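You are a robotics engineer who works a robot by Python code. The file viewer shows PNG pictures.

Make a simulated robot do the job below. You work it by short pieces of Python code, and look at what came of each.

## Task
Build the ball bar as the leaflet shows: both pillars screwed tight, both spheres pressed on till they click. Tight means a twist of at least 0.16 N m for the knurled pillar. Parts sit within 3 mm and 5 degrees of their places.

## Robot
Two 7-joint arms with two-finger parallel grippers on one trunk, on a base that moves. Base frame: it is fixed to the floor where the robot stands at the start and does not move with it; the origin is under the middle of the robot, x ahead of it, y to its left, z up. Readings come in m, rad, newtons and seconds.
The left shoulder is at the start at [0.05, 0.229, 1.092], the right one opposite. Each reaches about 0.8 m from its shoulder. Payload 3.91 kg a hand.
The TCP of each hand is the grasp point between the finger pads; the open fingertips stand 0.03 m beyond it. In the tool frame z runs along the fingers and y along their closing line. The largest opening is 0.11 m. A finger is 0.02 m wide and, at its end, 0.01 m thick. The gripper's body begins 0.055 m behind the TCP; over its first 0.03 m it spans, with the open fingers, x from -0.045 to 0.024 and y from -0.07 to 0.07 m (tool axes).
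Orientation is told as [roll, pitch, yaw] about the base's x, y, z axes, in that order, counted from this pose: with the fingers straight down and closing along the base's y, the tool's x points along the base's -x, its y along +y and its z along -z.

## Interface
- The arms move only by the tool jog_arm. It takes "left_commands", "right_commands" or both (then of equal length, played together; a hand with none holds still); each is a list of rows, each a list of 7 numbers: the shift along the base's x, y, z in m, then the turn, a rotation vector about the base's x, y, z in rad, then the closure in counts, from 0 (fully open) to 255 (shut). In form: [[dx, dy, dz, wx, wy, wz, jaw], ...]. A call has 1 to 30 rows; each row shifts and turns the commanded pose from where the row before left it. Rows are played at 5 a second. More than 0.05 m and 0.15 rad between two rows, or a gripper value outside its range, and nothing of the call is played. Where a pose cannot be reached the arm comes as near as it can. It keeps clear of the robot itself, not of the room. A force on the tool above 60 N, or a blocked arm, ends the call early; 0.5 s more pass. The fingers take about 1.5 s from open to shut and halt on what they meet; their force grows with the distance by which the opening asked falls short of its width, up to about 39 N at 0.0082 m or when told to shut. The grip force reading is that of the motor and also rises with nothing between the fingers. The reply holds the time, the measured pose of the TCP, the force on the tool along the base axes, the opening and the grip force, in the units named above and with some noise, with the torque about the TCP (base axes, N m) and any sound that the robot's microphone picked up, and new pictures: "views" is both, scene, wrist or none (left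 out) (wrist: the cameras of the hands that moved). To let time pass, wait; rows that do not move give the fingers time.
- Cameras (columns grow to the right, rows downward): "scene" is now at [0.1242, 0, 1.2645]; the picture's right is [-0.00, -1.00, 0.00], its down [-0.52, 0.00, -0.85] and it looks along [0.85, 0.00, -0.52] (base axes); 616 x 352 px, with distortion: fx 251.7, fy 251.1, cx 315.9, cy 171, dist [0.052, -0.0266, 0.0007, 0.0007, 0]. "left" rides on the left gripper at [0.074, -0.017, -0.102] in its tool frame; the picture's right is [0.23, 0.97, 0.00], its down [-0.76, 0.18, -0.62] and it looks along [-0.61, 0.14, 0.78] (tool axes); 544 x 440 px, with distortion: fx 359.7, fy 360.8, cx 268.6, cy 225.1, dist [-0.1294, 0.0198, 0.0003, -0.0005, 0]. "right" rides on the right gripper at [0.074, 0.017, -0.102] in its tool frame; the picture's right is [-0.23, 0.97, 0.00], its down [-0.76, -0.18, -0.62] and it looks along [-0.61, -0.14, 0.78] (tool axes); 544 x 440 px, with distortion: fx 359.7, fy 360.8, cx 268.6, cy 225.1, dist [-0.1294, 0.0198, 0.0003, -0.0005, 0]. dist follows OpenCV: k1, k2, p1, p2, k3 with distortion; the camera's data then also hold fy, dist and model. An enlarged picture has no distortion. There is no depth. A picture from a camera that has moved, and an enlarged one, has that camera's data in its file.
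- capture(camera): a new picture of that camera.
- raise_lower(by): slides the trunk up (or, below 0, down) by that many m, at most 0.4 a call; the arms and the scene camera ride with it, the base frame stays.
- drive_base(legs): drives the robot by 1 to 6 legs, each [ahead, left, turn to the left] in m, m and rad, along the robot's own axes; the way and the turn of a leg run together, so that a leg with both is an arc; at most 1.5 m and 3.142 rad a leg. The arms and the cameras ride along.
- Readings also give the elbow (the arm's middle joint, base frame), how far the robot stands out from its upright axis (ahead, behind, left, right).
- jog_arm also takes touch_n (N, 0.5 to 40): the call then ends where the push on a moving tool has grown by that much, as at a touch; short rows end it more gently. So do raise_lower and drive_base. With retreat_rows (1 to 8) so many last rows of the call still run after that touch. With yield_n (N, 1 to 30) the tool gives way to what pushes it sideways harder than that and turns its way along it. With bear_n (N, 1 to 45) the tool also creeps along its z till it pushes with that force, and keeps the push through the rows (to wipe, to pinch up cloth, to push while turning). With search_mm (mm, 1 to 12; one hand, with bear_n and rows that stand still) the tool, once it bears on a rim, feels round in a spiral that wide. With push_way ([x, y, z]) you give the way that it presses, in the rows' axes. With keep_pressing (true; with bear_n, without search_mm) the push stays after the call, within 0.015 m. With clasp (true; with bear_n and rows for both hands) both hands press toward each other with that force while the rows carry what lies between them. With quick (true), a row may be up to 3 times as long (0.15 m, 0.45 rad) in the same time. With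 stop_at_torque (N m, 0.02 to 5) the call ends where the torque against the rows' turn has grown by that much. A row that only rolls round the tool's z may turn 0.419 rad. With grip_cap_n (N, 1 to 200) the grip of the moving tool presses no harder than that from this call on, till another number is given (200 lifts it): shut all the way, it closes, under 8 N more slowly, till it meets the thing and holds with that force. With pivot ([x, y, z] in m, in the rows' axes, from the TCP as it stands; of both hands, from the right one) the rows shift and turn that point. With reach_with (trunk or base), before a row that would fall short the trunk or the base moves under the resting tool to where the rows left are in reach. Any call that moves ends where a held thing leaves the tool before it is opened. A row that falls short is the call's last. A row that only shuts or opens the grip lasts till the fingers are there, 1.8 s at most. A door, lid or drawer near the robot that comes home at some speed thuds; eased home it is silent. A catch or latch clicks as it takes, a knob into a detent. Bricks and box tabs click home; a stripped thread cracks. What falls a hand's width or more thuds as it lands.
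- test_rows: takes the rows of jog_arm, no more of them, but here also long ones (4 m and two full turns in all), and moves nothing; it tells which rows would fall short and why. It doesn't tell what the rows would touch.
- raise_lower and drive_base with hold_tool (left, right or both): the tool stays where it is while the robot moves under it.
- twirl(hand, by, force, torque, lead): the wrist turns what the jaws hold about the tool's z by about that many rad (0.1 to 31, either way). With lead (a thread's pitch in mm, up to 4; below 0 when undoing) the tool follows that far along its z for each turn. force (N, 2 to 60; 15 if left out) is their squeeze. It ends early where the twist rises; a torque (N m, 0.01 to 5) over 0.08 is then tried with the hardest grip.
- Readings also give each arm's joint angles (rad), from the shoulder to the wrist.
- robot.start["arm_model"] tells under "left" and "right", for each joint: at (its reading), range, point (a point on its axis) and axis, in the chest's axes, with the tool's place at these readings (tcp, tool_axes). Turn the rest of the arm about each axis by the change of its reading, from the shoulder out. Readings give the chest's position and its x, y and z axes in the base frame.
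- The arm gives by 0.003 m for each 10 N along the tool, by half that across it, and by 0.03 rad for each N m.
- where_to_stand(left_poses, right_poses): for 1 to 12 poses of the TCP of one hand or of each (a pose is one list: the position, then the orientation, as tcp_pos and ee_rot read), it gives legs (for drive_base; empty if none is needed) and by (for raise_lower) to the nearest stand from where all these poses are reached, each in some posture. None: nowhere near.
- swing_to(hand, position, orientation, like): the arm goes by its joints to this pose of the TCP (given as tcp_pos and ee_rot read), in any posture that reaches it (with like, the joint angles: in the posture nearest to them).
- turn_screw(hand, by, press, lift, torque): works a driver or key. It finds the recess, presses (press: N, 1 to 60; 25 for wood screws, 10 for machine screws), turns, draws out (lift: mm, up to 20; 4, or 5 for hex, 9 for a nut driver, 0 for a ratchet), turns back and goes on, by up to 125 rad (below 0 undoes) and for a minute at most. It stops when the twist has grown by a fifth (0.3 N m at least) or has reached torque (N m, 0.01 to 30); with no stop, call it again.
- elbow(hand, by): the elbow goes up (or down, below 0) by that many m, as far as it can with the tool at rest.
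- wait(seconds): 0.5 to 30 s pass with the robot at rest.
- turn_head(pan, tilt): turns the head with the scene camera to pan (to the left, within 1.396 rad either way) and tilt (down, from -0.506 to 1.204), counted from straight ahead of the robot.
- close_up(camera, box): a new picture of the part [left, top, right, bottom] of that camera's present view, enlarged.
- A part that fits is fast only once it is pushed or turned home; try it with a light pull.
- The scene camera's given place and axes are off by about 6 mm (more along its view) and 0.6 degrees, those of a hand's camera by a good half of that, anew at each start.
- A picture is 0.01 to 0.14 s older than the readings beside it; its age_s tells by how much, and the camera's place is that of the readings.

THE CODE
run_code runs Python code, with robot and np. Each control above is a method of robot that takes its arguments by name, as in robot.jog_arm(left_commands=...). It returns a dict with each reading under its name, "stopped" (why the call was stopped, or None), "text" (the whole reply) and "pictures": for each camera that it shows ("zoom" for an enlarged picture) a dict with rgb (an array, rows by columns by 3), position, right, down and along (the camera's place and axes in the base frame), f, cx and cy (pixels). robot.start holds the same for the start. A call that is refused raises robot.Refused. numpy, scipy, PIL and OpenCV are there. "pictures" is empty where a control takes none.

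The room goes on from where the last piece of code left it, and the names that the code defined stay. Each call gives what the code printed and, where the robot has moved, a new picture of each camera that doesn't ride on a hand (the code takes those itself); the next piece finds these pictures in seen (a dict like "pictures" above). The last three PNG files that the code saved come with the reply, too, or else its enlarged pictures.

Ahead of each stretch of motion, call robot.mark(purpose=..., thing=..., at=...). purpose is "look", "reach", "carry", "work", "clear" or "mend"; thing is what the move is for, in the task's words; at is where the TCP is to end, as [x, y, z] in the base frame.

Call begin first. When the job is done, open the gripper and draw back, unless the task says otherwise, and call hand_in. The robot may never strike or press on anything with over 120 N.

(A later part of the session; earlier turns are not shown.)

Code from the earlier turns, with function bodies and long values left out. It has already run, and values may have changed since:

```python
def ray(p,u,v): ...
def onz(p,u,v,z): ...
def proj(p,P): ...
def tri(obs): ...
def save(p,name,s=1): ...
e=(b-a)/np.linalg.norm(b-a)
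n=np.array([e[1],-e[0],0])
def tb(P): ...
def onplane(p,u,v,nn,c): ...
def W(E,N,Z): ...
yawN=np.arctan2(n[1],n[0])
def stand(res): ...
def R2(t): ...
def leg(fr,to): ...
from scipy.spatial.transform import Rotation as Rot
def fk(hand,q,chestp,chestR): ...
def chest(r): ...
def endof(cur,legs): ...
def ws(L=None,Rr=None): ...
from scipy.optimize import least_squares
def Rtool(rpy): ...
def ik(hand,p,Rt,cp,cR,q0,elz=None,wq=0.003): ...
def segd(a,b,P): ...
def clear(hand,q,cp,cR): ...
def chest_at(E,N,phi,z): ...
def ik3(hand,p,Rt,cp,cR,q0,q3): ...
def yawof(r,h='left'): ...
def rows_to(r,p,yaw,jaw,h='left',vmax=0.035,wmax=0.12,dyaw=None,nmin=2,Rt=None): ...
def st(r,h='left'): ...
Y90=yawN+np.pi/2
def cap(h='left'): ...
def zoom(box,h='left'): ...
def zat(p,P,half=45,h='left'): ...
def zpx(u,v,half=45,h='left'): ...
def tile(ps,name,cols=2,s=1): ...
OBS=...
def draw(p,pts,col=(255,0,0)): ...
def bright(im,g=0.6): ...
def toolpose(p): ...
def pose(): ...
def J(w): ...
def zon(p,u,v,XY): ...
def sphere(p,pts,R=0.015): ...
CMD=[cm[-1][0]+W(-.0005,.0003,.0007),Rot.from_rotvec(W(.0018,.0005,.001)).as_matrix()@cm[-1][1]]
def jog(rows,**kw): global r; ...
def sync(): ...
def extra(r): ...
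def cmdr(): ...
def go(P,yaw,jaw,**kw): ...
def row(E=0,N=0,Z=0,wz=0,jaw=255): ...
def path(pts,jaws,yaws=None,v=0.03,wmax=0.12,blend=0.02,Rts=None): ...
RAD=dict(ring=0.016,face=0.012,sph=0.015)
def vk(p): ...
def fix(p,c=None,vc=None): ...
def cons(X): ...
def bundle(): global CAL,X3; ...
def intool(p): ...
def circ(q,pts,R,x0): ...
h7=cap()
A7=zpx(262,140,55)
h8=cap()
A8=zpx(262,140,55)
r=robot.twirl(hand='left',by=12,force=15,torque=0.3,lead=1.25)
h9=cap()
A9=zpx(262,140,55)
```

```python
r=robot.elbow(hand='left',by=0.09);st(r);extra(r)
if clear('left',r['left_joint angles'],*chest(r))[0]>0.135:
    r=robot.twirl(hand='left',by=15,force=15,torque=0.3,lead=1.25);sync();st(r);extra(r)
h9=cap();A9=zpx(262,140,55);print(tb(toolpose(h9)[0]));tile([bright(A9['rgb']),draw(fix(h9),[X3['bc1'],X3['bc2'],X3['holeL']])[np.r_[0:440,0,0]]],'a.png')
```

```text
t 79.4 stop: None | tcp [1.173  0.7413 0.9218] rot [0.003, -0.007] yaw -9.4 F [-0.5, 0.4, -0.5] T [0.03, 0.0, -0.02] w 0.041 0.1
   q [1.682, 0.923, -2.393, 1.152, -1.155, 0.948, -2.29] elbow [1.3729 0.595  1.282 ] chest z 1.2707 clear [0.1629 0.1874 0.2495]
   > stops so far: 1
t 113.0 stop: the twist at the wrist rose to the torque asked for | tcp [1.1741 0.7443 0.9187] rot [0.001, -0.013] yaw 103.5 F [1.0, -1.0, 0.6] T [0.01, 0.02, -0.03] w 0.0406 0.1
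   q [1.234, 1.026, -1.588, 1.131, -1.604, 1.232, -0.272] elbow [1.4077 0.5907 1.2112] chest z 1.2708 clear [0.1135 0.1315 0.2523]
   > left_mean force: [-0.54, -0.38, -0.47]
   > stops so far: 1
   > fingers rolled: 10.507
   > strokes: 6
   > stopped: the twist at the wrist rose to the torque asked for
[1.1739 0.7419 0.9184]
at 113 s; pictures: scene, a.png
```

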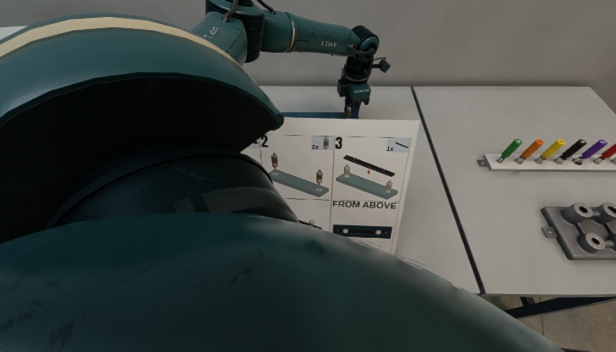

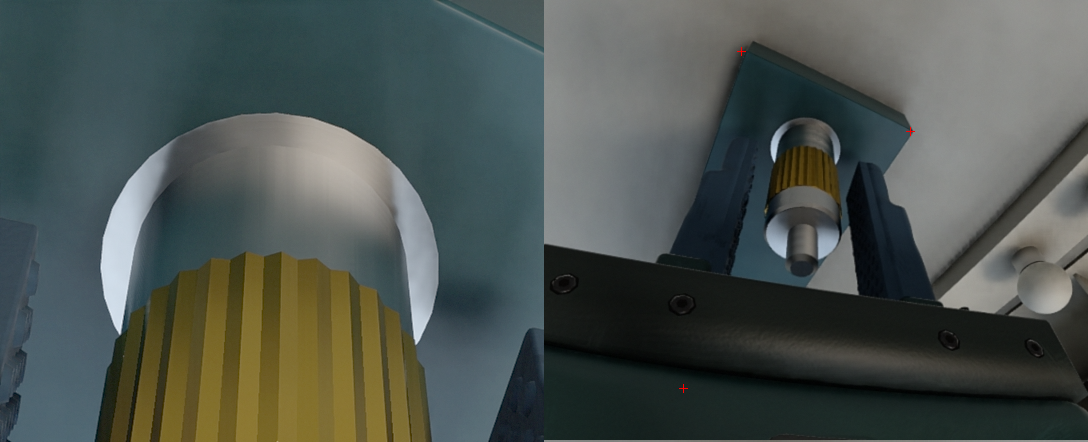

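```python
t,Rt=toolpose(h9);CMD[0]=(CMD[0]+t)/2;CMD[1]=Rot.from_matrix([CMD[1],Rt]).mean().as_matrix()
robot.mark(purpose='reach',thing='second pillar',at=list(W(1.3004,0.5863,0.912)))
c=tb(CMD[0])
rows=path([W(c[0],c[1],0.99),W(1.3004,0.5863,0.985)],J(0.05),v=0.028)
jog(rows)
h10=cap();A10=zat(fix(h10),X3['pinL']-[0,0,.01],50);print(tb(toolpose(h10)[0]))
tile([draw(fix(A10),[X3['pinL']]),h10['rgb'][np.r_[0:440,0,0]]],'a.png')
```

```text
t 115.8 stop: None | tcp [1.3005 0.5854 0.9864] rot [-0.002, 0.008] yaw 90.2 F [-0.1, -0.9, 0.1] T [0.0, -0.01, -0.02] w 0.0497 0.0
   q [1.208, 1.656, -1.571, 2.135, -1.747, 1.243, -0.112] elbow [1.5818 0.5331 1.2739] chest z 1.2708 clear [0.1625 0.1077 0.0881]
   > left joints allow a turn about the tool's z of: [2.793, -2.967]
   > stops so far: 1
[1.2998 0.5857 0.9859]
at 116 s; pictures: scene, a.png
```

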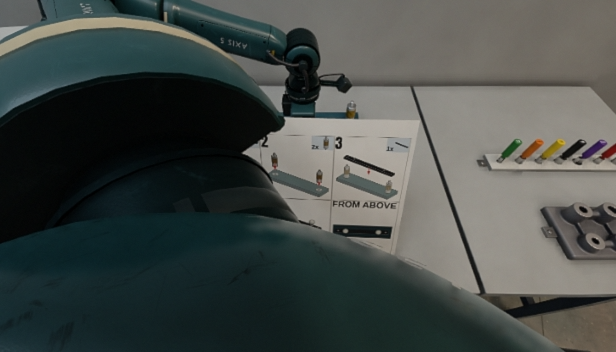

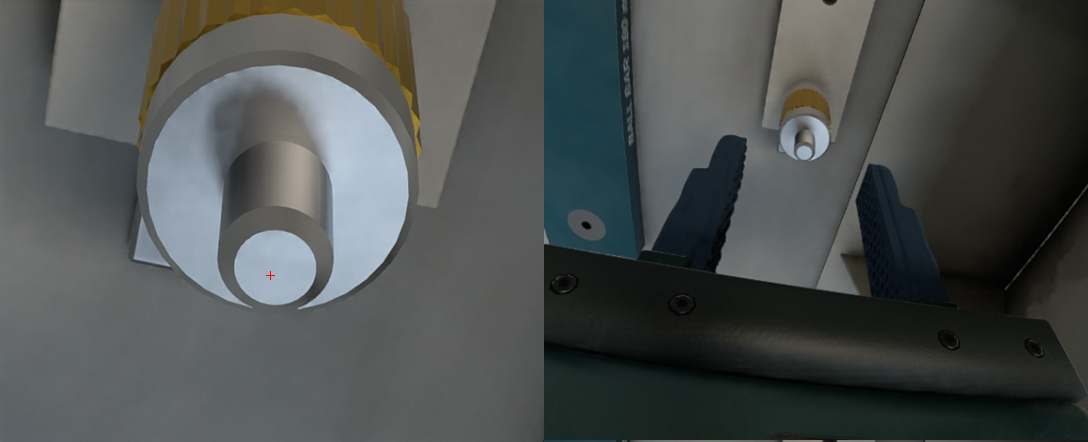

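```python
def meas(p):
    t,Rt=toolpose(p)
    return (t+np.array(r['left_tcp_pos']))/2,Rot.from_matrix([Rt,Rtool(r['left_ee_rot'])]).mean().as_matrix()
OBS['pinL'].append((A10,275.5,267.5))
B10=zpx(42,225,45)
fc=circ(intool(A10),[(147,187),(409,187),(279,65)],RAD['face'],[0,0,.06]);print(fc)
t,Rt=meas(h10);print(tb(t+Rt@fc),tb(Rt[:,2]))
CMD[0]=t;CMD[1]=Rt
tgt=t+Rt@fc;tgt=(tgt+X3['pinL'])/2;tgt[2]=0.912
h11=go(tgt,Y90,J(0.042),vmax=0.02)
B11=zpx(262,235,55);tile([B10,B11],'a.png')
```

```text
[-0.0002 -0.0002  0.0618]
[1.3    0.5858 0.9244] [-0.0067  0.002  -1.    ]
t 117.2 stop: None | tcp [1.3019 0.5886 0.9121] rot [-0.001, -0.005] yaw 89.6 F [0.5, -1.2, 1.0] T [-0.01, -0.01, -0.02] w 0.0416 0.0
   q [1.073, 1.541, -1.665, 2.011, -1.866, 1.052, -0.079] elbow [1.5541 0.5466 1.255 ] chest z 1.2708 clear [0.1447 0.086  0.0911]
   > left joints allow a turn about the tool's z of: [2.793, -2.967]
   > stops so far: 1
   cam-pose [1.3019 0.5884 0.9113] cmd [1.3002 0.5861 0.912 ]
at 117 s; pictures: scene, a.png
```

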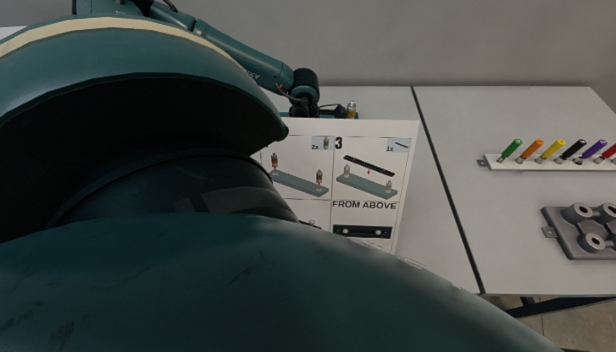

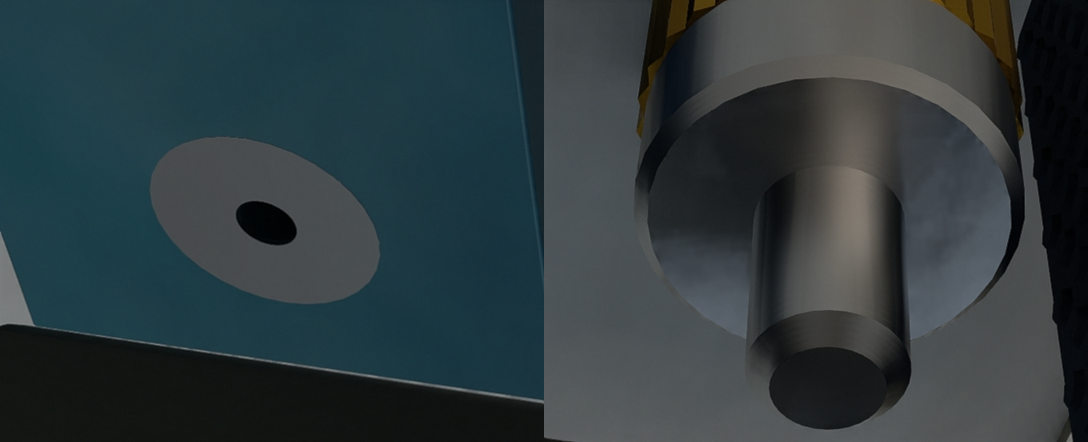

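```python
fc=circ(intool(B11),[(647-544,214),(1011-544,214),(831-544,77)],RAD['face'],[0,0,-.012]);print(fc)
t,Rt=meas(h11);d=Rt@np.array([fc[0],fc[1],0]);print(tb(d))
OBS['holeL'].append((B10,266.5,223));print(tb(onz(fix(B10),266.5,223,0.8711)))
jog([list(map(float,d))+[0,0,0,J(0.036)],row()])
robot.mark(purpose='carry',thing='second pillar',at=list(W(1.434,0.7397,0.923)))
if 0.024<r['left_gripper_width']<0.028:
    t,Rt=meas(cap());CMD[0]=t
    c=tb(CMD[0])
    jog(path([W(c[0],c[1],0.975),W(1.434,0.7397,0.975)],255,v=0.025))
h12=cap();A12=zat(fix(h12),X3['holeL'],55);B12=zpx(262,235,55);print(tb(toolpose(h12)[0]))
tile([draw(fix(A12),[X3['holeL']]),B12,h12['rgb'][np.r_[0:440,0,0]]],'a.png')
```

```text
[ 0.0012  0.0018 -0.0131]
[-0.0012 -0.0018 -0.    ]
[1.433  0.7395 0.8711]
t 117.9 stop: None | tcp [1.3004 0.5863 0.9129] rot [-0.001, -0.005] yaw 89.6 F [0.6, 0.4, -0.2] T [0.01, 0.03, 0.02] w 0.0258 38.9
   q [1.073, 1.539, -1.665, 2.018, -1.871, 1.056, -0.068] elbow [1.5538 0.5492 1.257 ] chest z 1.2708 clear [0.1444 0.0843 0.089 ]
   > left joints allow a turn about the tool's z of: [2.793, -2.967]
   > stops so far: 1
t 120.9 stop: None | tcp [1.4336 0.7373 0.9758] rot [0.0, -0.003] yaw 89.6 F [-0.3, -0.6, -0.8] T [0.02, 0.0, 0.01] w 0.0258 38.9
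   q [1.211, 1.737, -1.625, 1.529, -1.492, 1.166, -0.855] elbow [1.5992 0.5147 1.2824] chest z 1.2708 clear [0.1732 0.1623 0.2349]
   > left joints allow a turn about the tool's z of: [2.094, -3.84]
   > stops so far: 1
[1.4331 0.7375 0.9751]
at 121 s; pictures: scene, a.png
```

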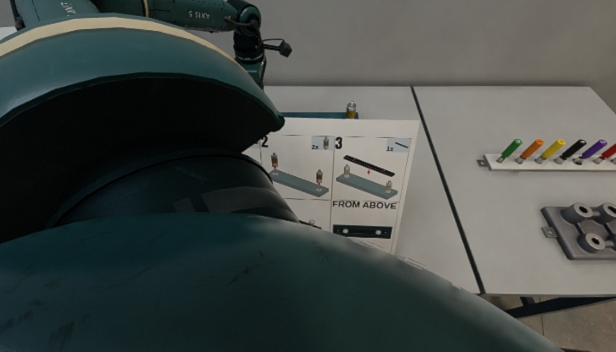

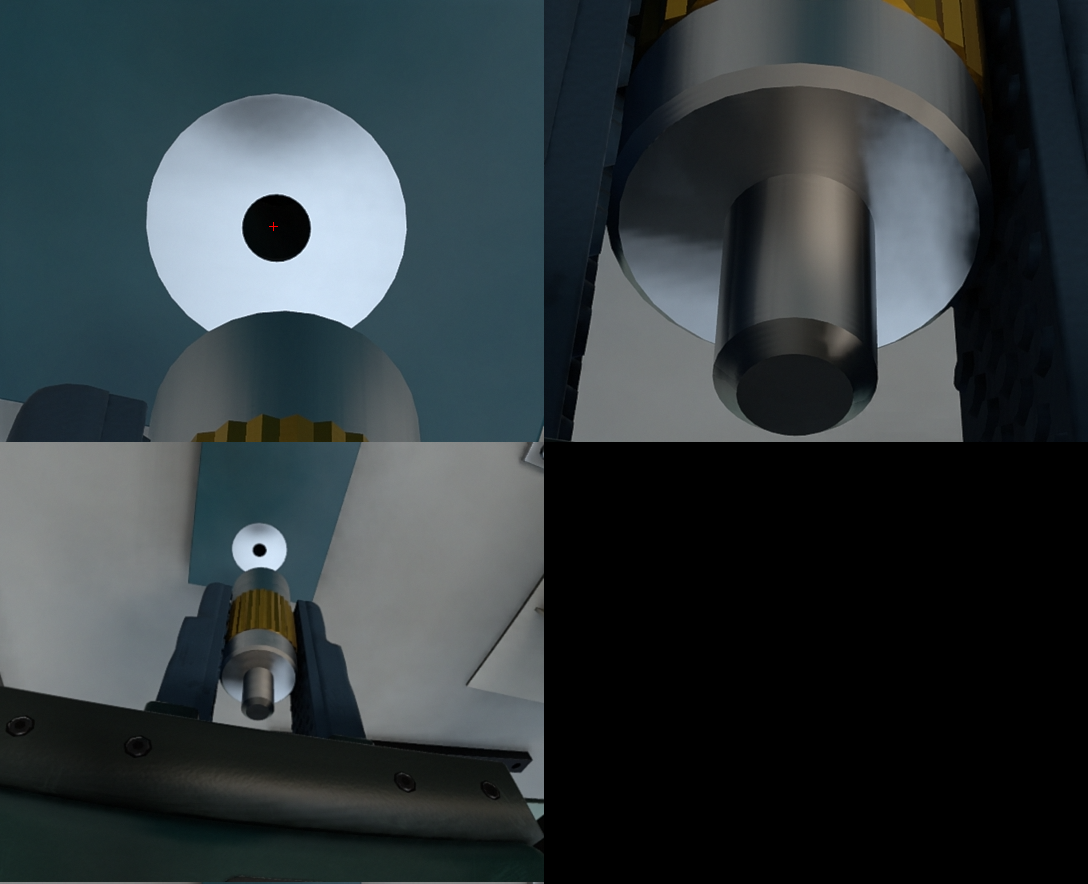

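```python
OBS['holeL'].append((A12,276.7,228))
bar12=zpx(500,305,45)
print(tb(onz(fix(A12),276.7,228,0.8711)),circ(intool(A12),[(146,224),(406.5,226),(276,94)],RAD['ring'],[0,0,.1]))
print('face in hand',circ(intool(B12),[(618-544,223),(979-544,223),(799-544,86)],RAD['face'],[0,0,-.012]))
h13=go(W(1.4345,0.7405,0.936),Y90,255,vmax=0.02)
A13=zpx(262,135,55);tile([bright(A13['rgb']),bright(bar12['rgb'])],'a.png')
```

```text
[1.434  0.7392 0.8711] [-0.0004 -0.0016  0.1037]
face in hand [-0.0003  0.0001 -0.0127]
t 121.9 stop: None | tcp [1.4348 0.7383 0.9361] rot [0.0, -0.005] yaw 89.6 F [0.4, 0.4, -1.0] T [0.0, 0.01, 0.01] w 0.0258 38.7
   q [1.154, 1.679, -1.691, 1.473, -1.466, 1.045, -0.866] elbow [1.5867 0.528  1.2769] chest z 1.2709 clear [0.1646 0.1521 0.2356]
   > left joints allow a turn about the tool's z of: [2.094, -3.84]
   > stops so far: 1
   cam-pose [1.434  0.7388 0.9361] cmd [1.4345 0.7405 0.936 ]
at 122 s; pictures: scene, a.png
```

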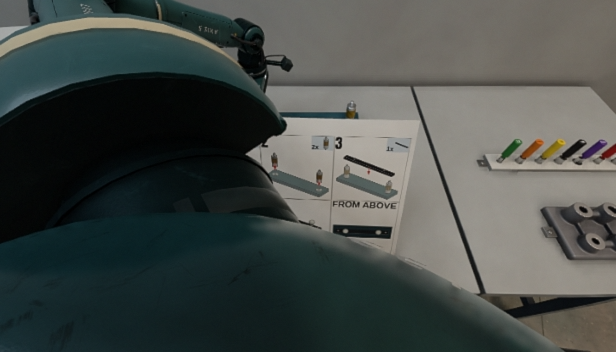

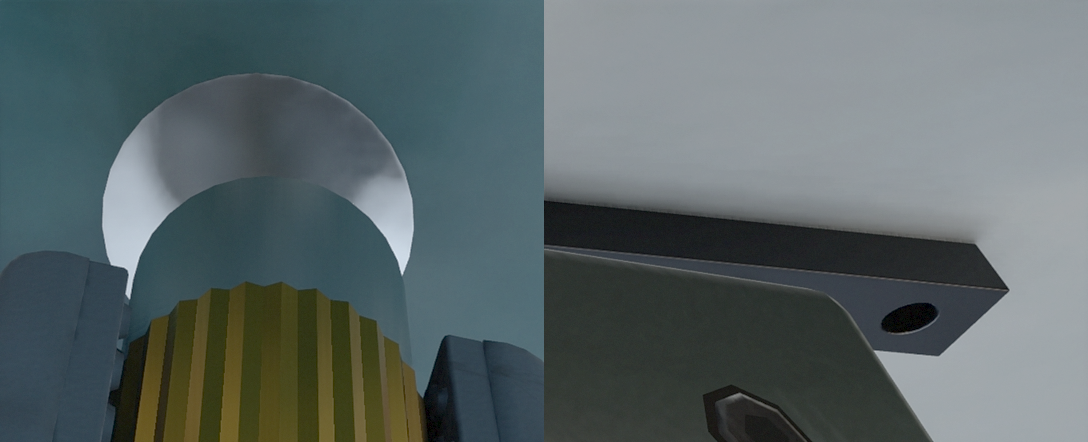

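```python
rc=circ(intool(A13),[(103,212),(414,217),(259,73)],RAD['ring'],[0,0,.06]);print(rc)
t,Rt=meas(h13);d=Rt@(rc-np.array([0,0,0.052]));d=tb(d);print(d)
jog([row(d[0],d[1],-0.002)]+[row(Z=-0.0015)]*11,touch_n=4)
h14=cap();A14=zpx(262,140,55);print(tb(toolpose(h14)[0]));tile([bright(A14['rgb'])],'a.png',cols=1)
```

```text
[-0.     -0.0012  0.0649]
[ 0.0001  0.0012 -0.0129]
t 124.3 stop: stopped in row 9 (left hand): the force on the tool changed by as much as was asked; the commanded pose now lies on the row's line, as far along as the tool got | tcp [1.4348 0.7404 0.9222] rot [0.0, -0.003] yaw 89.6 F [-0.4, 0.5, -0.3] T [0.05, -0.01, -0.05] w 0.0258 39.0
   q [1.133, 1.655, -1.71, 1.443, -1.45, 1.007, -0.876] elbow [1.5806 0.533  1.27  ] chest z 1.2708 clear [0.1609 0.1489 0.237 ]
   > left joints allow a turn about the tool's z of: [2.094, -3.84]
   > stops so far: 1
   > stopped in row 9 (left hand): the force on the tool changed by as much as was asked; the commanded pose now lies on the row's line, as far along as the tool got
[1.4343 0.7408 0.9233]
at 124 s; pictures: scene, a.png
```

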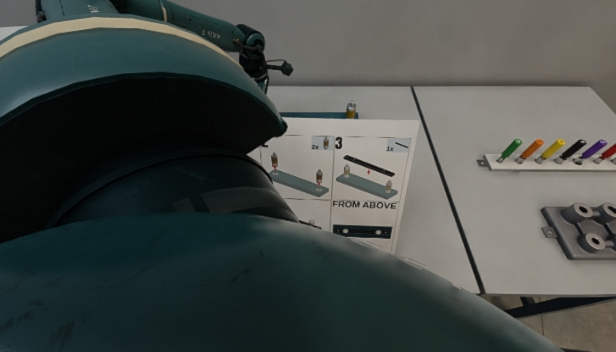

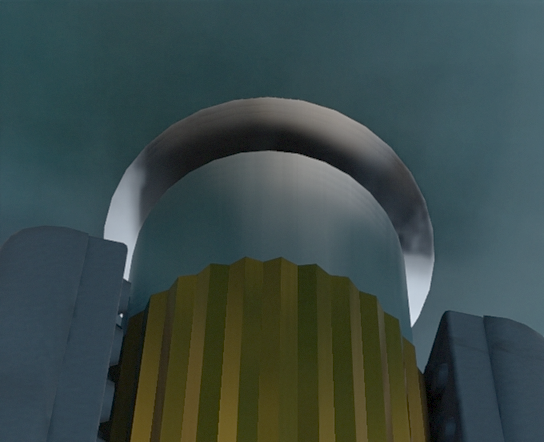

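```python
robot.mark(purpose='work',thing='second pillar',at=list(W(1.4343,0.740,0.918)))
jog([row()]*2+[row(wz=-0.22)]*9,bear_n=6,stop_at_torque=0.2)
A15=zpx(262,140,55)
if not r['stopped']:
    r=robot.twirl(hand='left',by=28,force=15,torque=0.3,lead=1.25);sync();st(r);extra(r)
h16=cap();A16=zpx(262,140,55);print(tb(toolpose(h16)[0]));tile([bright(A15['rgb']),bright(A16['rgb']),draw(fix(h16),[X3['bc1'],X3['bc2'],X3['holeL']])[np.r_[0:440,0,0]]],'a.png')
```

```text
t 126.9 stop: None | tcp [1.4353 0.7409 0.9232] rot [0.0, -0.003] yaw -23.4 F [0.5, 0.6, 3.7] T [0.02, 0.01, 0.02] w 0.0258 39.0
   q [1.045, 1.653, -1.635, 1.442, -1.436, 0.991, -2.854] elbow [1.581  0.5323 1.2753] chest z 1.2708 clear [0.1622 0.1497 0.2363]
   > left joints allow a turn about the tool's z of: [0.0, -5.76]
   > stops so far: 1
t 193.8 stop: the twist at the wrist rose to the torque asked for | tcp [1.4337 0.7401 0.9164] rot [-0.001, 0.011] yaw 163.6 F [0.1, 0.1, 0.0] T [-0.01, -0.02, 0.0] w 0.0405 0.1
   q [0.054, 1.684, -0.778, 1.438, -1.314, 0.873, 0.389] elbow [1.5651 0.5409 1.2923] chest z 1.2708 clear [0.176  0.1629 0.2354]
   > left_mean force: [0.0, 0.14, 0.13]
   > stops so far: 1
   > fingers rolled: 22.794
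   > strokes: 11
   > stopped: the twist at the wrist rose to the torque asked for
[1.4326 0.74   0.9169]
at 194 s; pictures: scene, a.png
```

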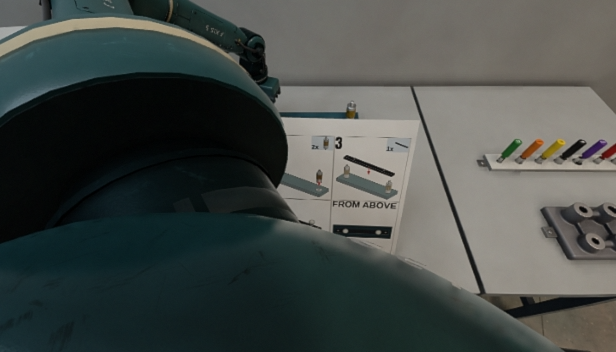

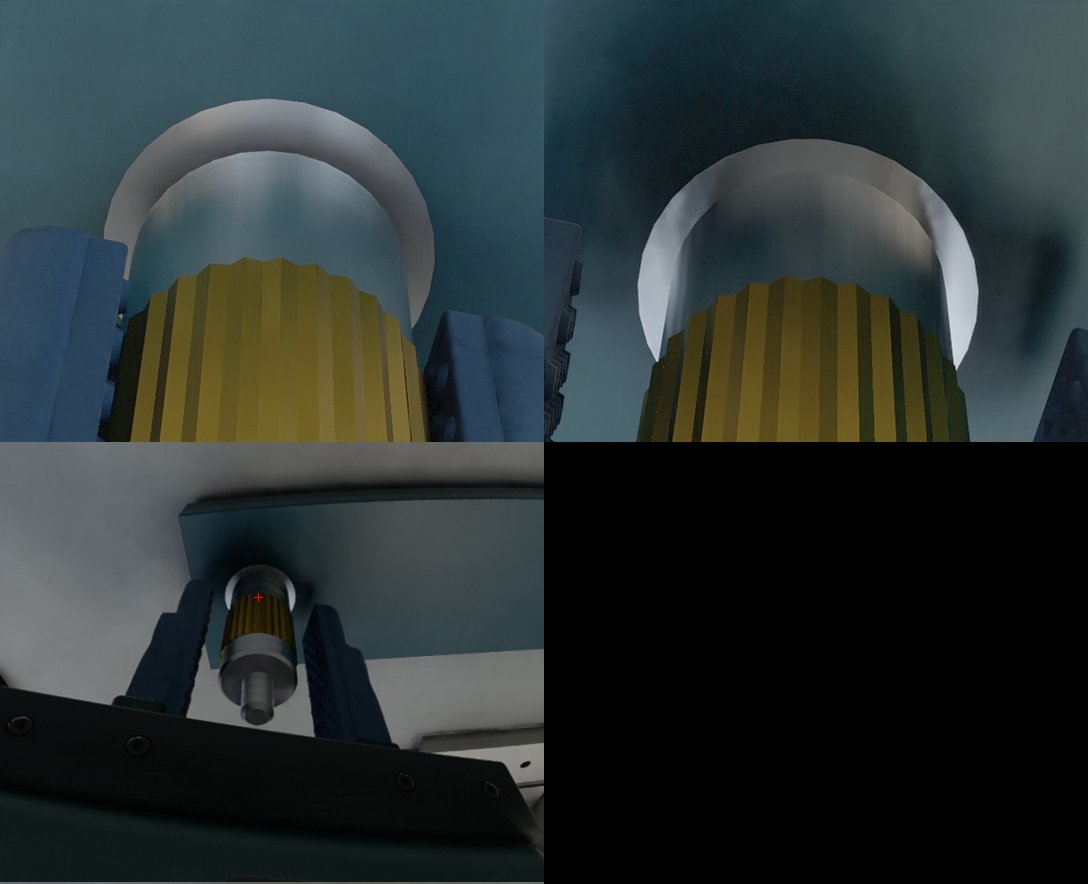

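```python
B16=zpx(262,240,55)
CMD[0],CMD[1]=meas(h16)
def simrows(rows,q=None):
    q=np.array(r['left_joint angles'] if q is None else q);cp,cR=chest(r);P,A,t,T=fk('left',q,cp,cR);out=[]
    for w in rows:
        for s in range(4):
            t=t+np.array(w[:3])/4;T=Rot.from_rotvec(np.array(w[3:6])/4).as_matrix()@T
            q,err=ik('left',t,T,cp,cR,q,wq=0.002)
        print(tb(t).round(3),q.round(2),round(err,4),clear('left',q,cp,cR).round(3))
YB=yawN+np.radians(183.5)
c=tb(CMD[0])
rows=path([W(c[0],c[1],0.995),W(1.615,0.66,1.01)],J(0.055),yaws=[r['left_ee_rot'][2],YB],v=0.028)
simrows(path([W(c[0],c[1],0.995),W(1.615,0.66,1.01),W(1.618,0.59,0.92),W(1.618,0.59,0.875)],J(0.055),yaws=[r['left_ee_rot'][2],YB,YB,YB],v=0.028))
robot.mark(purpose='reach',thing='bar',at=list(W(1.618,0.585,0.877)))
jog(rows)
h17=cap();save(h17,'a.png',2)
```

```text
[1.433 0.74  0.925] [ 0.06  1.71 -0.78  1.45 -1.29  0.88  0.39] 0.0 [0.182 0.169 0.236]
[1.433 0.74  0.95 ] [ 0.08  1.78 -0.79  1.49 -1.24  0.9   0.37] 0.0 [0.198 0.184 0.236]
[1.433 0.74  0.976] [ 0.1   1.84 -0.8   1.52 -1.19  0.93  0.36] 0.0 [0.212 0.199 0.237]
[1.443 0.736 0.993] [ 0.14  1.9  -0.85  1.55 -1.13  0.92  0.34] 0.0 [0.224 0.208 0.232]
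[1.466 0.726 0.996] [ 0.18  1.97 -0.97  1.59 -1.06  0.86  0.32] 0.0 [0.235 0.208 0.221]
[1.49  0.715 0.998] [ 0.22  2.02 -1.07  1.62 -1.    0.81  0.29] 0.0 [0.242 0.204 0.21 ]
[1.514 0.704 1.   ] [ 0.26  2.06 -1.18  1.64 -0.95  0.77  0.25] 0.0 [0.249 0.199 0.198]
[1.538 0.694 1.002] [ 0.3   2.1  -1.27  1.66 -0.9   0.74  0.21] 0.0 [0.253 0.195 0.188]
[1.561 0.684 1.004] [ 0.34  2.13 -1.36  1.66 -0.85  0.72  0.18] 0.0 [0.257 0.193 0.181]
[1.585 0.673 1.006] [ 0.39  2.16 -1.45  1.67 -0.81  0.71  0.13] 0.0 [0.26  0.192 0.177]
[1.608 0.662 1.006] [ 0.43  2.18 -1.53  1.66 -0.78  0.69  0.1 ] 0.0 [0.262 0.193 0.176]
[1.616 0.648 0.993] [ 0.45  2.18 -1.6   1.69 -0.77  0.64  0.09] 0.0 [0.262 0.18  0.168]
[1.617 0.631 0.972] [ 0.45  2.16 -1.65  1.73 -0.78  0.55  0.09] 0.0 [0.26  0.161 0.155]
[1.617 0.615 0.951] [ 0.45  2.13 -1.71  1.76 -0.79  0.47  0.09] 0.0 [0.257 0.144 0.143]
[1.618 0.599 0.93 ] [ 0.45  2.09 -1.77  1.78 -0.8   0.39  0.1 ] 0.0 [0.253 0.129 0.132]
[1.618 0.59  0.907] [ 0.45  2.03 -1.82  1.77 -0.8   0.32  0.1 ] 0.0 [0.244 0.121 0.127]
[1.618 0.59  0.883] [ 0.47  1.96 -1.86  1.72 -0.79  0.28  0.09] 0.0 [0.231 0.117 0.132]
[1.618 0.59  0.874] [ 0.48  1.93 -1.88  1.7  -0.78  0.27  0.09] 0.0 [0.226 0.116 0.135]
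t 196.6 stop: None | tcp [1.616  0.6579 1.0091] rot [0.004, -0.002] yaw 183.6 F [0.0, 1.4, 0.9] T [0.0, 0.03, -0.02] w 0.0548 0.0
   q [0.429, 2.197, -1.555, 1.658, -0.733, 0.689, 0.059] elbow [1.6062 0.4578 1.4207] chest z 1.2709 clear [0.2632 0.1952 0.1774]
   > left joints allow a turn about the tool's z of: [3.316, -4.189]
   > stops so far: 1
at 197 s; pictures: scene, a.png
```

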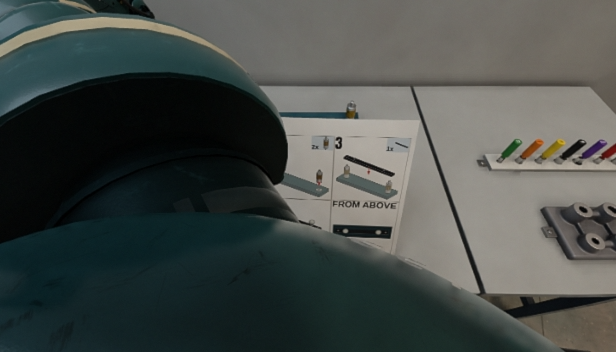

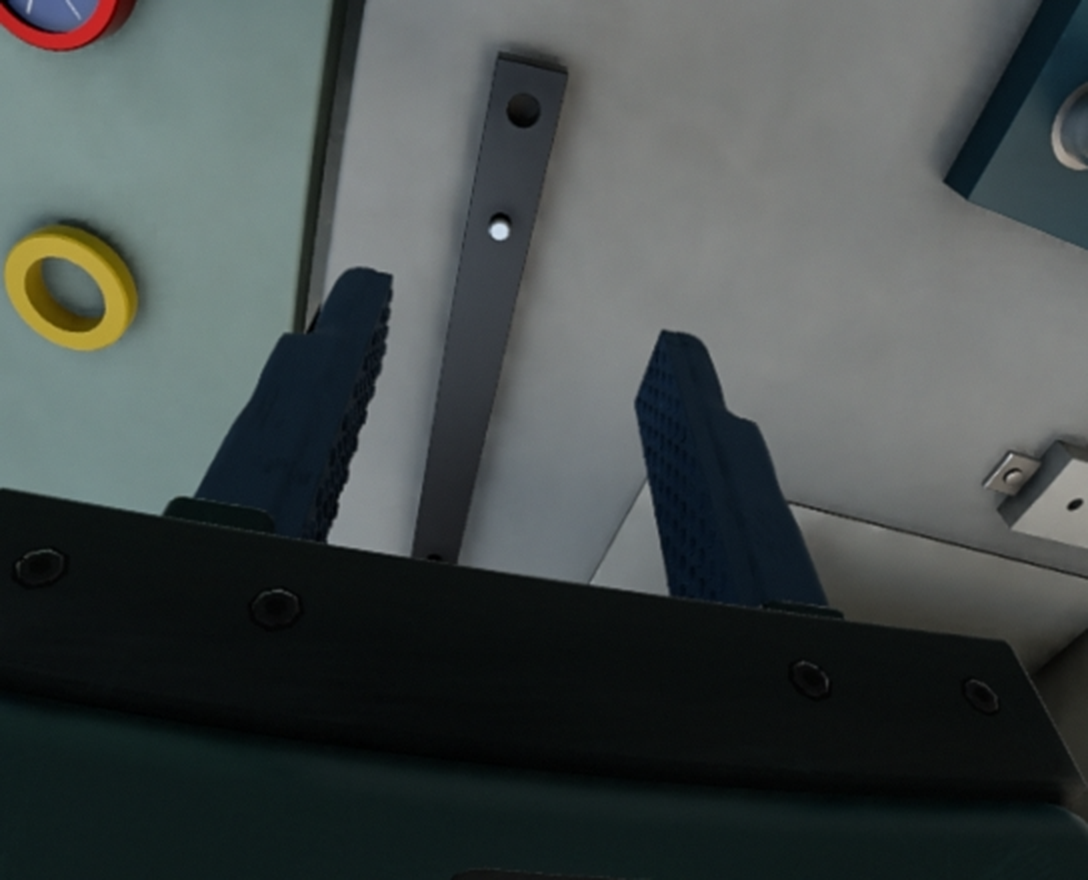

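```python
A17=zpx(263,50);B17=zpx(250,115);C17=zpx(220,262);D17=zpx(490,90)
tile([bright(p['rgb']) for p in (A17,B17,C17,D17)],'a.png')
tile([bright(B16['rgb'])],'b.png',cols=1)
```

```text
at 197 s; pictures: a.png, b.png
```

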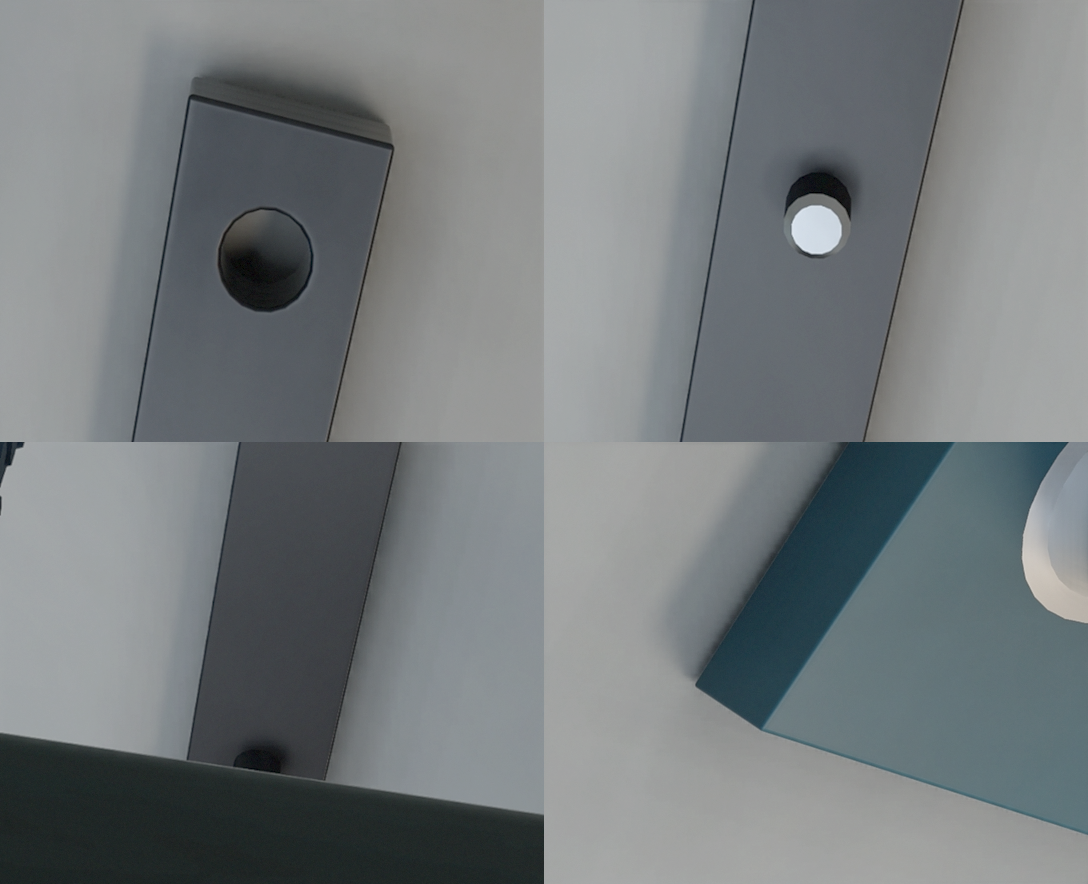

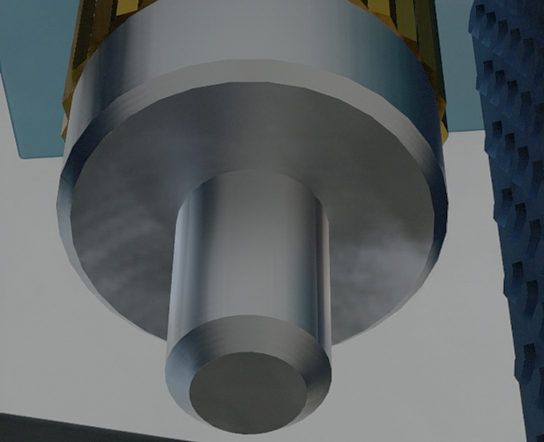

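```python
q=fix(D17);top=onz(q,762-544,730-442,0.8705);print('base corner',tb(top),'table z',zon(D17,695-544,686-442,top))
for z in (0.854,0.857,0.86):
    q=fix(A17);H=onz(q,265.5,259.5,z);a=onz(q,188,95,z);b=onz(q,395,146,z)
    q2=fix(C17);c_=onz(q2,187.5,760-442,z);d_=onz(q2,326,779-442,z)
    nh=onz(fix(bar12),909.5-544,318,z)
    dr=(a+b)/2-(c_+d_)/2
    print(z,'far hole',tb(H),'w',np.linalg.norm(a-b),'holeD',np.linalg.norm(onz(q,218,259,z)-onz(q,313,260,z)),'ang',np.degrees(np.arctan2(dr@e,dr@n)),'near hole',tb(nh),np.linalg.norm(nh-H), 'bottom',zon(bar12,975-544,244,onz(fix(bar12),1009-544,290,z)))
    u=dr/np.linalg.norm(dr);S=H-0.04*u;print('  stud top z',zon(B17,816.5-544,230,S),tb(S))
fc=circ(intool(B16),[(70,218),(434,218),(254,81)],RAD['face'],[0,0,-.012]);t,Rt=toolpose(h16);print(fc,tb(t+Rt@fc))
```

```text
base corner [1.4635 0.6996 0.8705] table z 0.8509157764193023
0.854 far hole [1.6209 0.6759 0.854 ] w 0.024526163740321853 holeD 0.01144791878318665 ang 3.8333289157374653 near hole [1.6115 0.4064 0.854 ] 0.2696515815857545 bottom 0.8421671535046125
  stud top z 0.8650392069815713 [1.6182 0.636  0.854 ]
0.857 far hole [1.621  0.6766 0.857 ] w 0.024239956736810835 holeD 0.011314327791702397 ang 3.8333289157374573 near hole [1.6081 0.4111 0.857 ] 0.265845747791474 bottom 0.8453260834434188
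  stud top z 0.8667560655682327 [1.6184 0.6367 0.857 ]
0.86 far hole [1.6212 0.6773 0.86  ] w 0.023953749733299633 holeD 0.011180736800218298 ang 3.8333289157374995 near hole [1.6047 0.4157 0.86  ] 0.2620934190838905 bottom 0.8484850133822249
  stud top z 0.8684729241548943 [1.6185 0.6374 0.86  ]
[-0.0006 -0.     -0.0143] [1.4329 0.7393 0.9312]
at 197 s; pictures: none, as the robot has not moved
```

```python
ang=np.radians(3.75);ub=np.sin(ang)*e+np.cos(ang)*n
HF=W(1.6213,0.6777,0.862);BC=HF-0.13*ub;G=BC+0.032*ub;YB=yawN+np.pi+ang
G[2]=0.895
h18=go(G,YB,J(0.045),vmax=0.022)
SF=HF-0.04*ub+[0,0,0.008]
A18=zat(fix(h18),SF,50);tile([bright(draw(fix(A18),[SF])),bright(h18['rgb'][np.r_[0:440,0,0]])],'a.png')
```

```text
t 198.6 stop: None | tcp [1.6165 0.5807 0.8943] rot [0.0, -0.002] yaw 183.6 F [0.4, -0.7, 0.2] T [0.01, 0.0, 0.01] w 0.0448 0.0
   q [0.408, 1.998, -1.827, 1.782, -0.759, 0.255, 0.077] elbow [1.605  0.4932 1.3722] chest z 1.2709 clear [0.2388 0.1121 0.1213]
   > left joints allow a turn about the tool's z of: [3.491, -4.538]
   > stops so far: 1
   cam-pose [1.6166 0.579  0.8928] cmd [1.6149 0.5799 0.895 ]
at 199 s; pictures: scene, a.png
```

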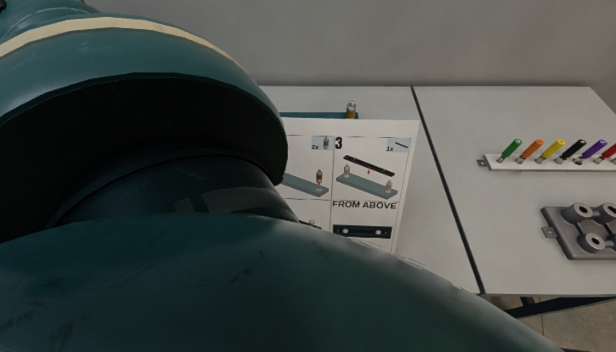

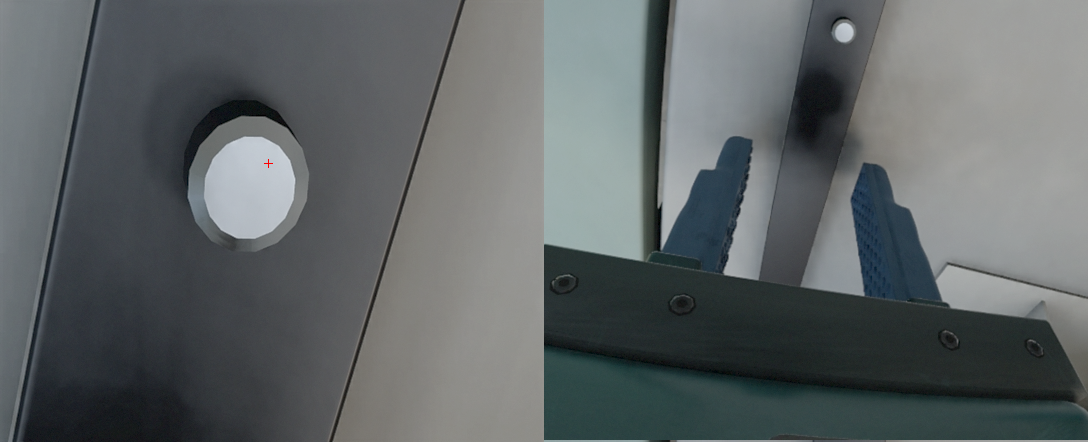

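```python
B18=zpx(240,250,45);tile([bright(B18['rgb'])],'a.png',cols=1)
def edges(p,v,u0,rad=12):
    g=np.asarray(p['rgb']).astype(float).mean(2)[v-1:v+2].mean(0);a=max(0,u0-rad);return a+np.argmin(g[a:u0+rad])
print([edges(A18,v,u) for v,u in ((5,93),(435,21),(5,462),(435,333))])
print(circ(intool(A18),[(204,187),(296,187),(251,136),(247,239)],0.003,[0.058,0,.025]))
```

```text
[np.int64(96), np.int64(30), np.int64(461), np.int64(332)]
[0.0569 0.0012 0.0249]
at 199 s; pictures: a.png
```

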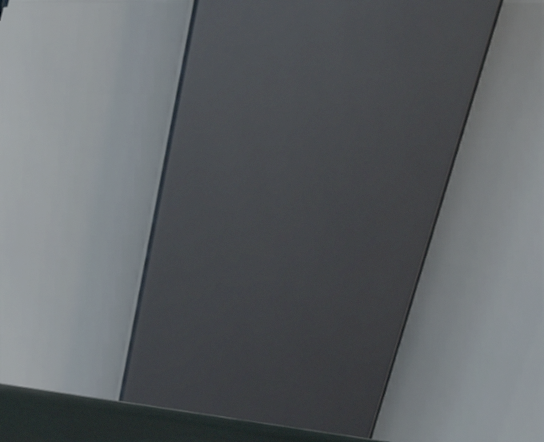

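```python
def barfit(L,Rr,w=0.024):
    def f(x):
        o=[]
        for s,pts in ((-1,L),(1,Rr)):
            for p,u,v in pts:
                oo,d=ray(intool(p),u,v);a=np.array([0,x[0]+s*w/2,x[1]]);b=np.array([1,x[2],x[3]]);m=np.cross(d,b);o.append((a-oo)@m/np.linalg.norm(m)*1000)
        return o
    s=least_squares(f,[0,.03,0,0],x_scale=.001);return s.x
bf=barfit([(A18,88,5),(A18,14,435),(B18,190,5),(B18,118,398)],[(A18,463,5),(A18,334,435),(B18,502,5),(B18,373,435)]);print('y,z,yaw,pitch',bf)
t,Rt=meas(h18);d=tb(Rt@np.array([0,bf[0],0]))
jog([row(d[0],d[1],-0.003,jaw=J(0.045))]+[row(Z=-0.0025,jaw=J(0.04))]*3,touch_n=4)
jog([row()])
h19=cap();A19=zpx(300,30,50);B19=zpx(240,250,45);tile([bright(A19['rgb']),bright(B19['rgb'])],'a.png')
```

```text
y,z,yaw,pitch [ 0.0014  0.0339 -0.0052 -0.006 ]
t 199.8 stop: None | tcp [1.616  0.5791 0.8844] rot [0.0, -0.004] yaw 183.7 F [-1.1, -0.1, 0.1] T [0.0, -0.01, 0.0] w 0.0398 0.1
   q [0.403, 1.963, -1.834, 1.766, -0.757, 0.234, 0.084] elbow [1.6005 0.4973 1.3636] chest z 1.2708 clear [0.2324 0.1094 0.1226]
   > left joints allow a turn about the tool's z of: [3.491, -4.538]
   > stops so far: 1
t 200.6 stop: None | tcp [1.6142 0.5803 0.8859] rot [0.0, -0.004] yaw 183.7 F [1.1, -0.7, 2.4] T [0.21, 0.14, 0.01] w 0.0233 39.6
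   q [0.403, 1.965, -1.833, 1.766, -0.757, 0.237, 0.082] elbow [1.6022 0.4943 1.3638] chest z 1.2709 clear [0.233  0.1097 0.1226]
   > left_mean force: [0.5, -0.31, 0.7]
   > left joints allow a turn about the tool's z of: [3.491, -4.538]
   > stops so far: 1
at 201 s; pictures: scene, a.png
```

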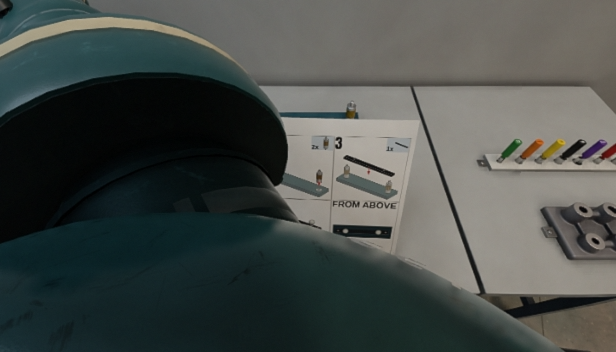

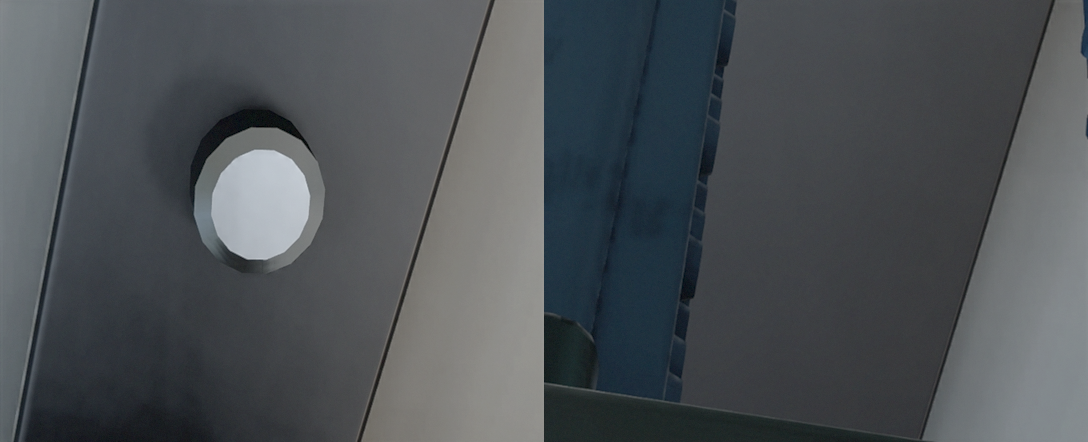

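```python
s19=circ(intool(A19),[(211,207),(310.5,203),(262,149),(258,261)],0.003,[0.058,0,.02]);print(s19)
PR=W(1.1743,0.7436,0.9455);PL=W(1.4341,0.7396,0.9455);ul=(PL-PR)/np.linalg.norm(PL-PR)
YT=np.arctan2(ul[1],ul[0]);print(np.degrees(YT-yawN))
TB_=PR+ul*(s19[0]+0.04);TB_[2]=1.0
CMD[0],CMD[1]=meas(h19)
c=tb(CMD[0])
rows=path([W(c[0],c[1],0.93),W(1.60,0.63,1.005),W(1.49,0.73,1.005),TB_],255,yaws=[YB,YB-0.15,yawN+np.radians(125),YT],v=0.025,wmax=0.11)
simrows(rows);print(len(rows),robot.test_rows(left_commands=rows)['text'])
```

```text
[ 0.0574 -0.0003  0.0141]
90.882082414432
[1.614 0.579 0.892] [ 0.4   1.99 -1.82  1.78 -0.76  0.25  0.08] 0.0 [0.237 0.11  0.12 ]
[1.614 0.58  0.913] [ 0.39  2.06 -1.79  1.83 -0.77  0.28  0.08] 0.0 [0.248 0.113 0.116]
[1.613 0.585 0.936] [ 0.38  2.12 -1.75  1.85 -0.77  0.33  0.07] 0.0 [0.256 0.118 0.118]
[1.609 0.598 0.956] [ 0.38  2.17 -1.69  1.85 -0.78  0.41  0.05] 0.0 [0.261 0.129 0.124]
[1.605 0.611 0.976] [ 0.39  2.2  -1.64  1.83 -0.78  0.48  0.03] 0.0 [0.264 0.142 0.132]
[1.601 0.624 0.995] [ 0.39  2.23 -1.58  1.81 -0.79  0.56 -0.  ] 0.0 [0.265 0.158 0.14 ]
[1.591 0.637 1.003] [ 0.39  2.23 -1.53  1.79 -0.81  0.61 -0.04] 0.0 [0.265 0.167 0.147]
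[1.578 0.65  1.004] [ 0.38  2.2  -1.47  1.77 -0.85  0.64 -0.08] 0.0 [0.263 0.172 0.153]
[1.564 0.662 1.004] [ 0.38  2.17 -1.42  1.75 -0.89  0.67 -0.13] 0.0 [0.261 0.178 0.16 ]
[1.55  0.675 1.004] [ 0.37  2.14 -1.36  1.72 -0.92  0.71 -0.19] 0.0 [0.258 0.184 0.17 ]
[1.537 0.687 1.004] [ 0.37  2.11 -1.3   1.69 -0.96  0.75 -0.25] 0.0 [0.255 0.19  0.181]
[1.523 0.699 1.004] [ 0.36  2.07 -1.25  1.66 -0.99  0.79 -0.31] 0.0 [0.25  0.196 0.192]
[1.51  0.712 1.004] [ 0.36  2.03 -1.19  1.62 -1.03  0.84 -0.37] 0.0 [0.245 0.202 0.205]
[1.495 0.724 1.004] [ 0.35  1.98 -1.13  1.58 -1.07  0.89 -0.44] 0.0 [0.238 0.206 0.218]
[1.476 0.73  1.003] [ 0.34  1.95 -1.06  1.57 -1.12  0.93 -0.46] 0.0 [0.232 0.207 0.225]
[1.451 0.732 1.003] [ 0.32  1.91 -0.97  1.58 -1.19  0.97 -0.45] 0.0 [0.225 0.206 0.228]
[1.426 0.733 1.002] [ 0.31  1.86 -0.89  1.58 -1.26  1.02 -0.43] 0.0 [0.216 0.204 0.23 ]
[1.401 0.735 1.001] [ 0.3   1.79 -0.8   1.58 -1.34  1.09 -0.43] 0.0 [0.204 0.199 0.233]
[1.376 0.736 1.001] [ 0.3   1.72 -0.71  1.57 -1.42  1.17 -0.43] 0.0 [0.187 0.188 0.235]
[1.351 0.737 1.   ] [ 0.33  1.62 -0.63  1.56 -1.52  1.27 -0.44] 0.0 [0.165 0.169 0.238]
[1.327 0.739 1.   ] [ 0.39  1.51 -0.59  1.54 -1.62  1.37 -0.46] 0.0 [0.141 0.146 0.24 ]
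[1.302 0.74  0.999] [ 0.47  1.41 -0.57  1.51 -1.71  1.46 -0.5 ] 0.0 [0.118 0.122 0.243]
[1.28  0.741 0.999] [ 0.55  1.32 -0.58  1.47 -1.78  1.53 -0.54] 0.0 [0.102 0.106 0.245]
[1.272 0.742 0.999] [ 0.57  1.29 -0.59  1.46 -1.81  1.55 -0.56] 0.0 [0.097 0.102 0.246]
24 every row is in reach
at 201 s; pictures: scene
```

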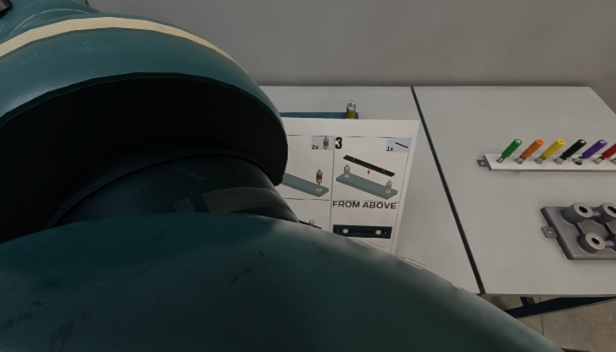

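```python
robot.mark(purpose='carry',thing='bar',at=[TB_[0],TB_[1],0.966])
rows=path([W(c[0],c[1],0.93),W(1.60,0.63,1.005),W(1.49,0.73,1.01),TB_+0.03*ul+[0,0,0.008]],255,yaws=[YB,YB-0.15,yawN+np.radians(125),YT],v=0.025,wmax=0.11)
jog(rows)
h20=cap();A20=zpx(300,30,50);tile([bright(A20['rgb']),bright(h20['rgb'][np.r_[0:440,0,0]])],'a.png')
```

```text
t 205.7 stop: None | tcp [1.3002 0.742  1.0067] rot [0.004, 0.007] yaw 90.9 F [1.0, 0.1, -1.0] T [0.01, 0.05, -0.01] w 0.0233 38.1
   q [0.469, 1.403, -0.546, 1.503, -1.707, 1.485, -0.588] elbow [1.5396 0.5541 1.2234] chest z 1.2708 clear [0.1169 0.1212 0.2442]
   > left joints allow a turn about the tool's z of: [2.269, -3.491]
   > stops so far: 1
at 206 s; pictures: scene, a.png
```

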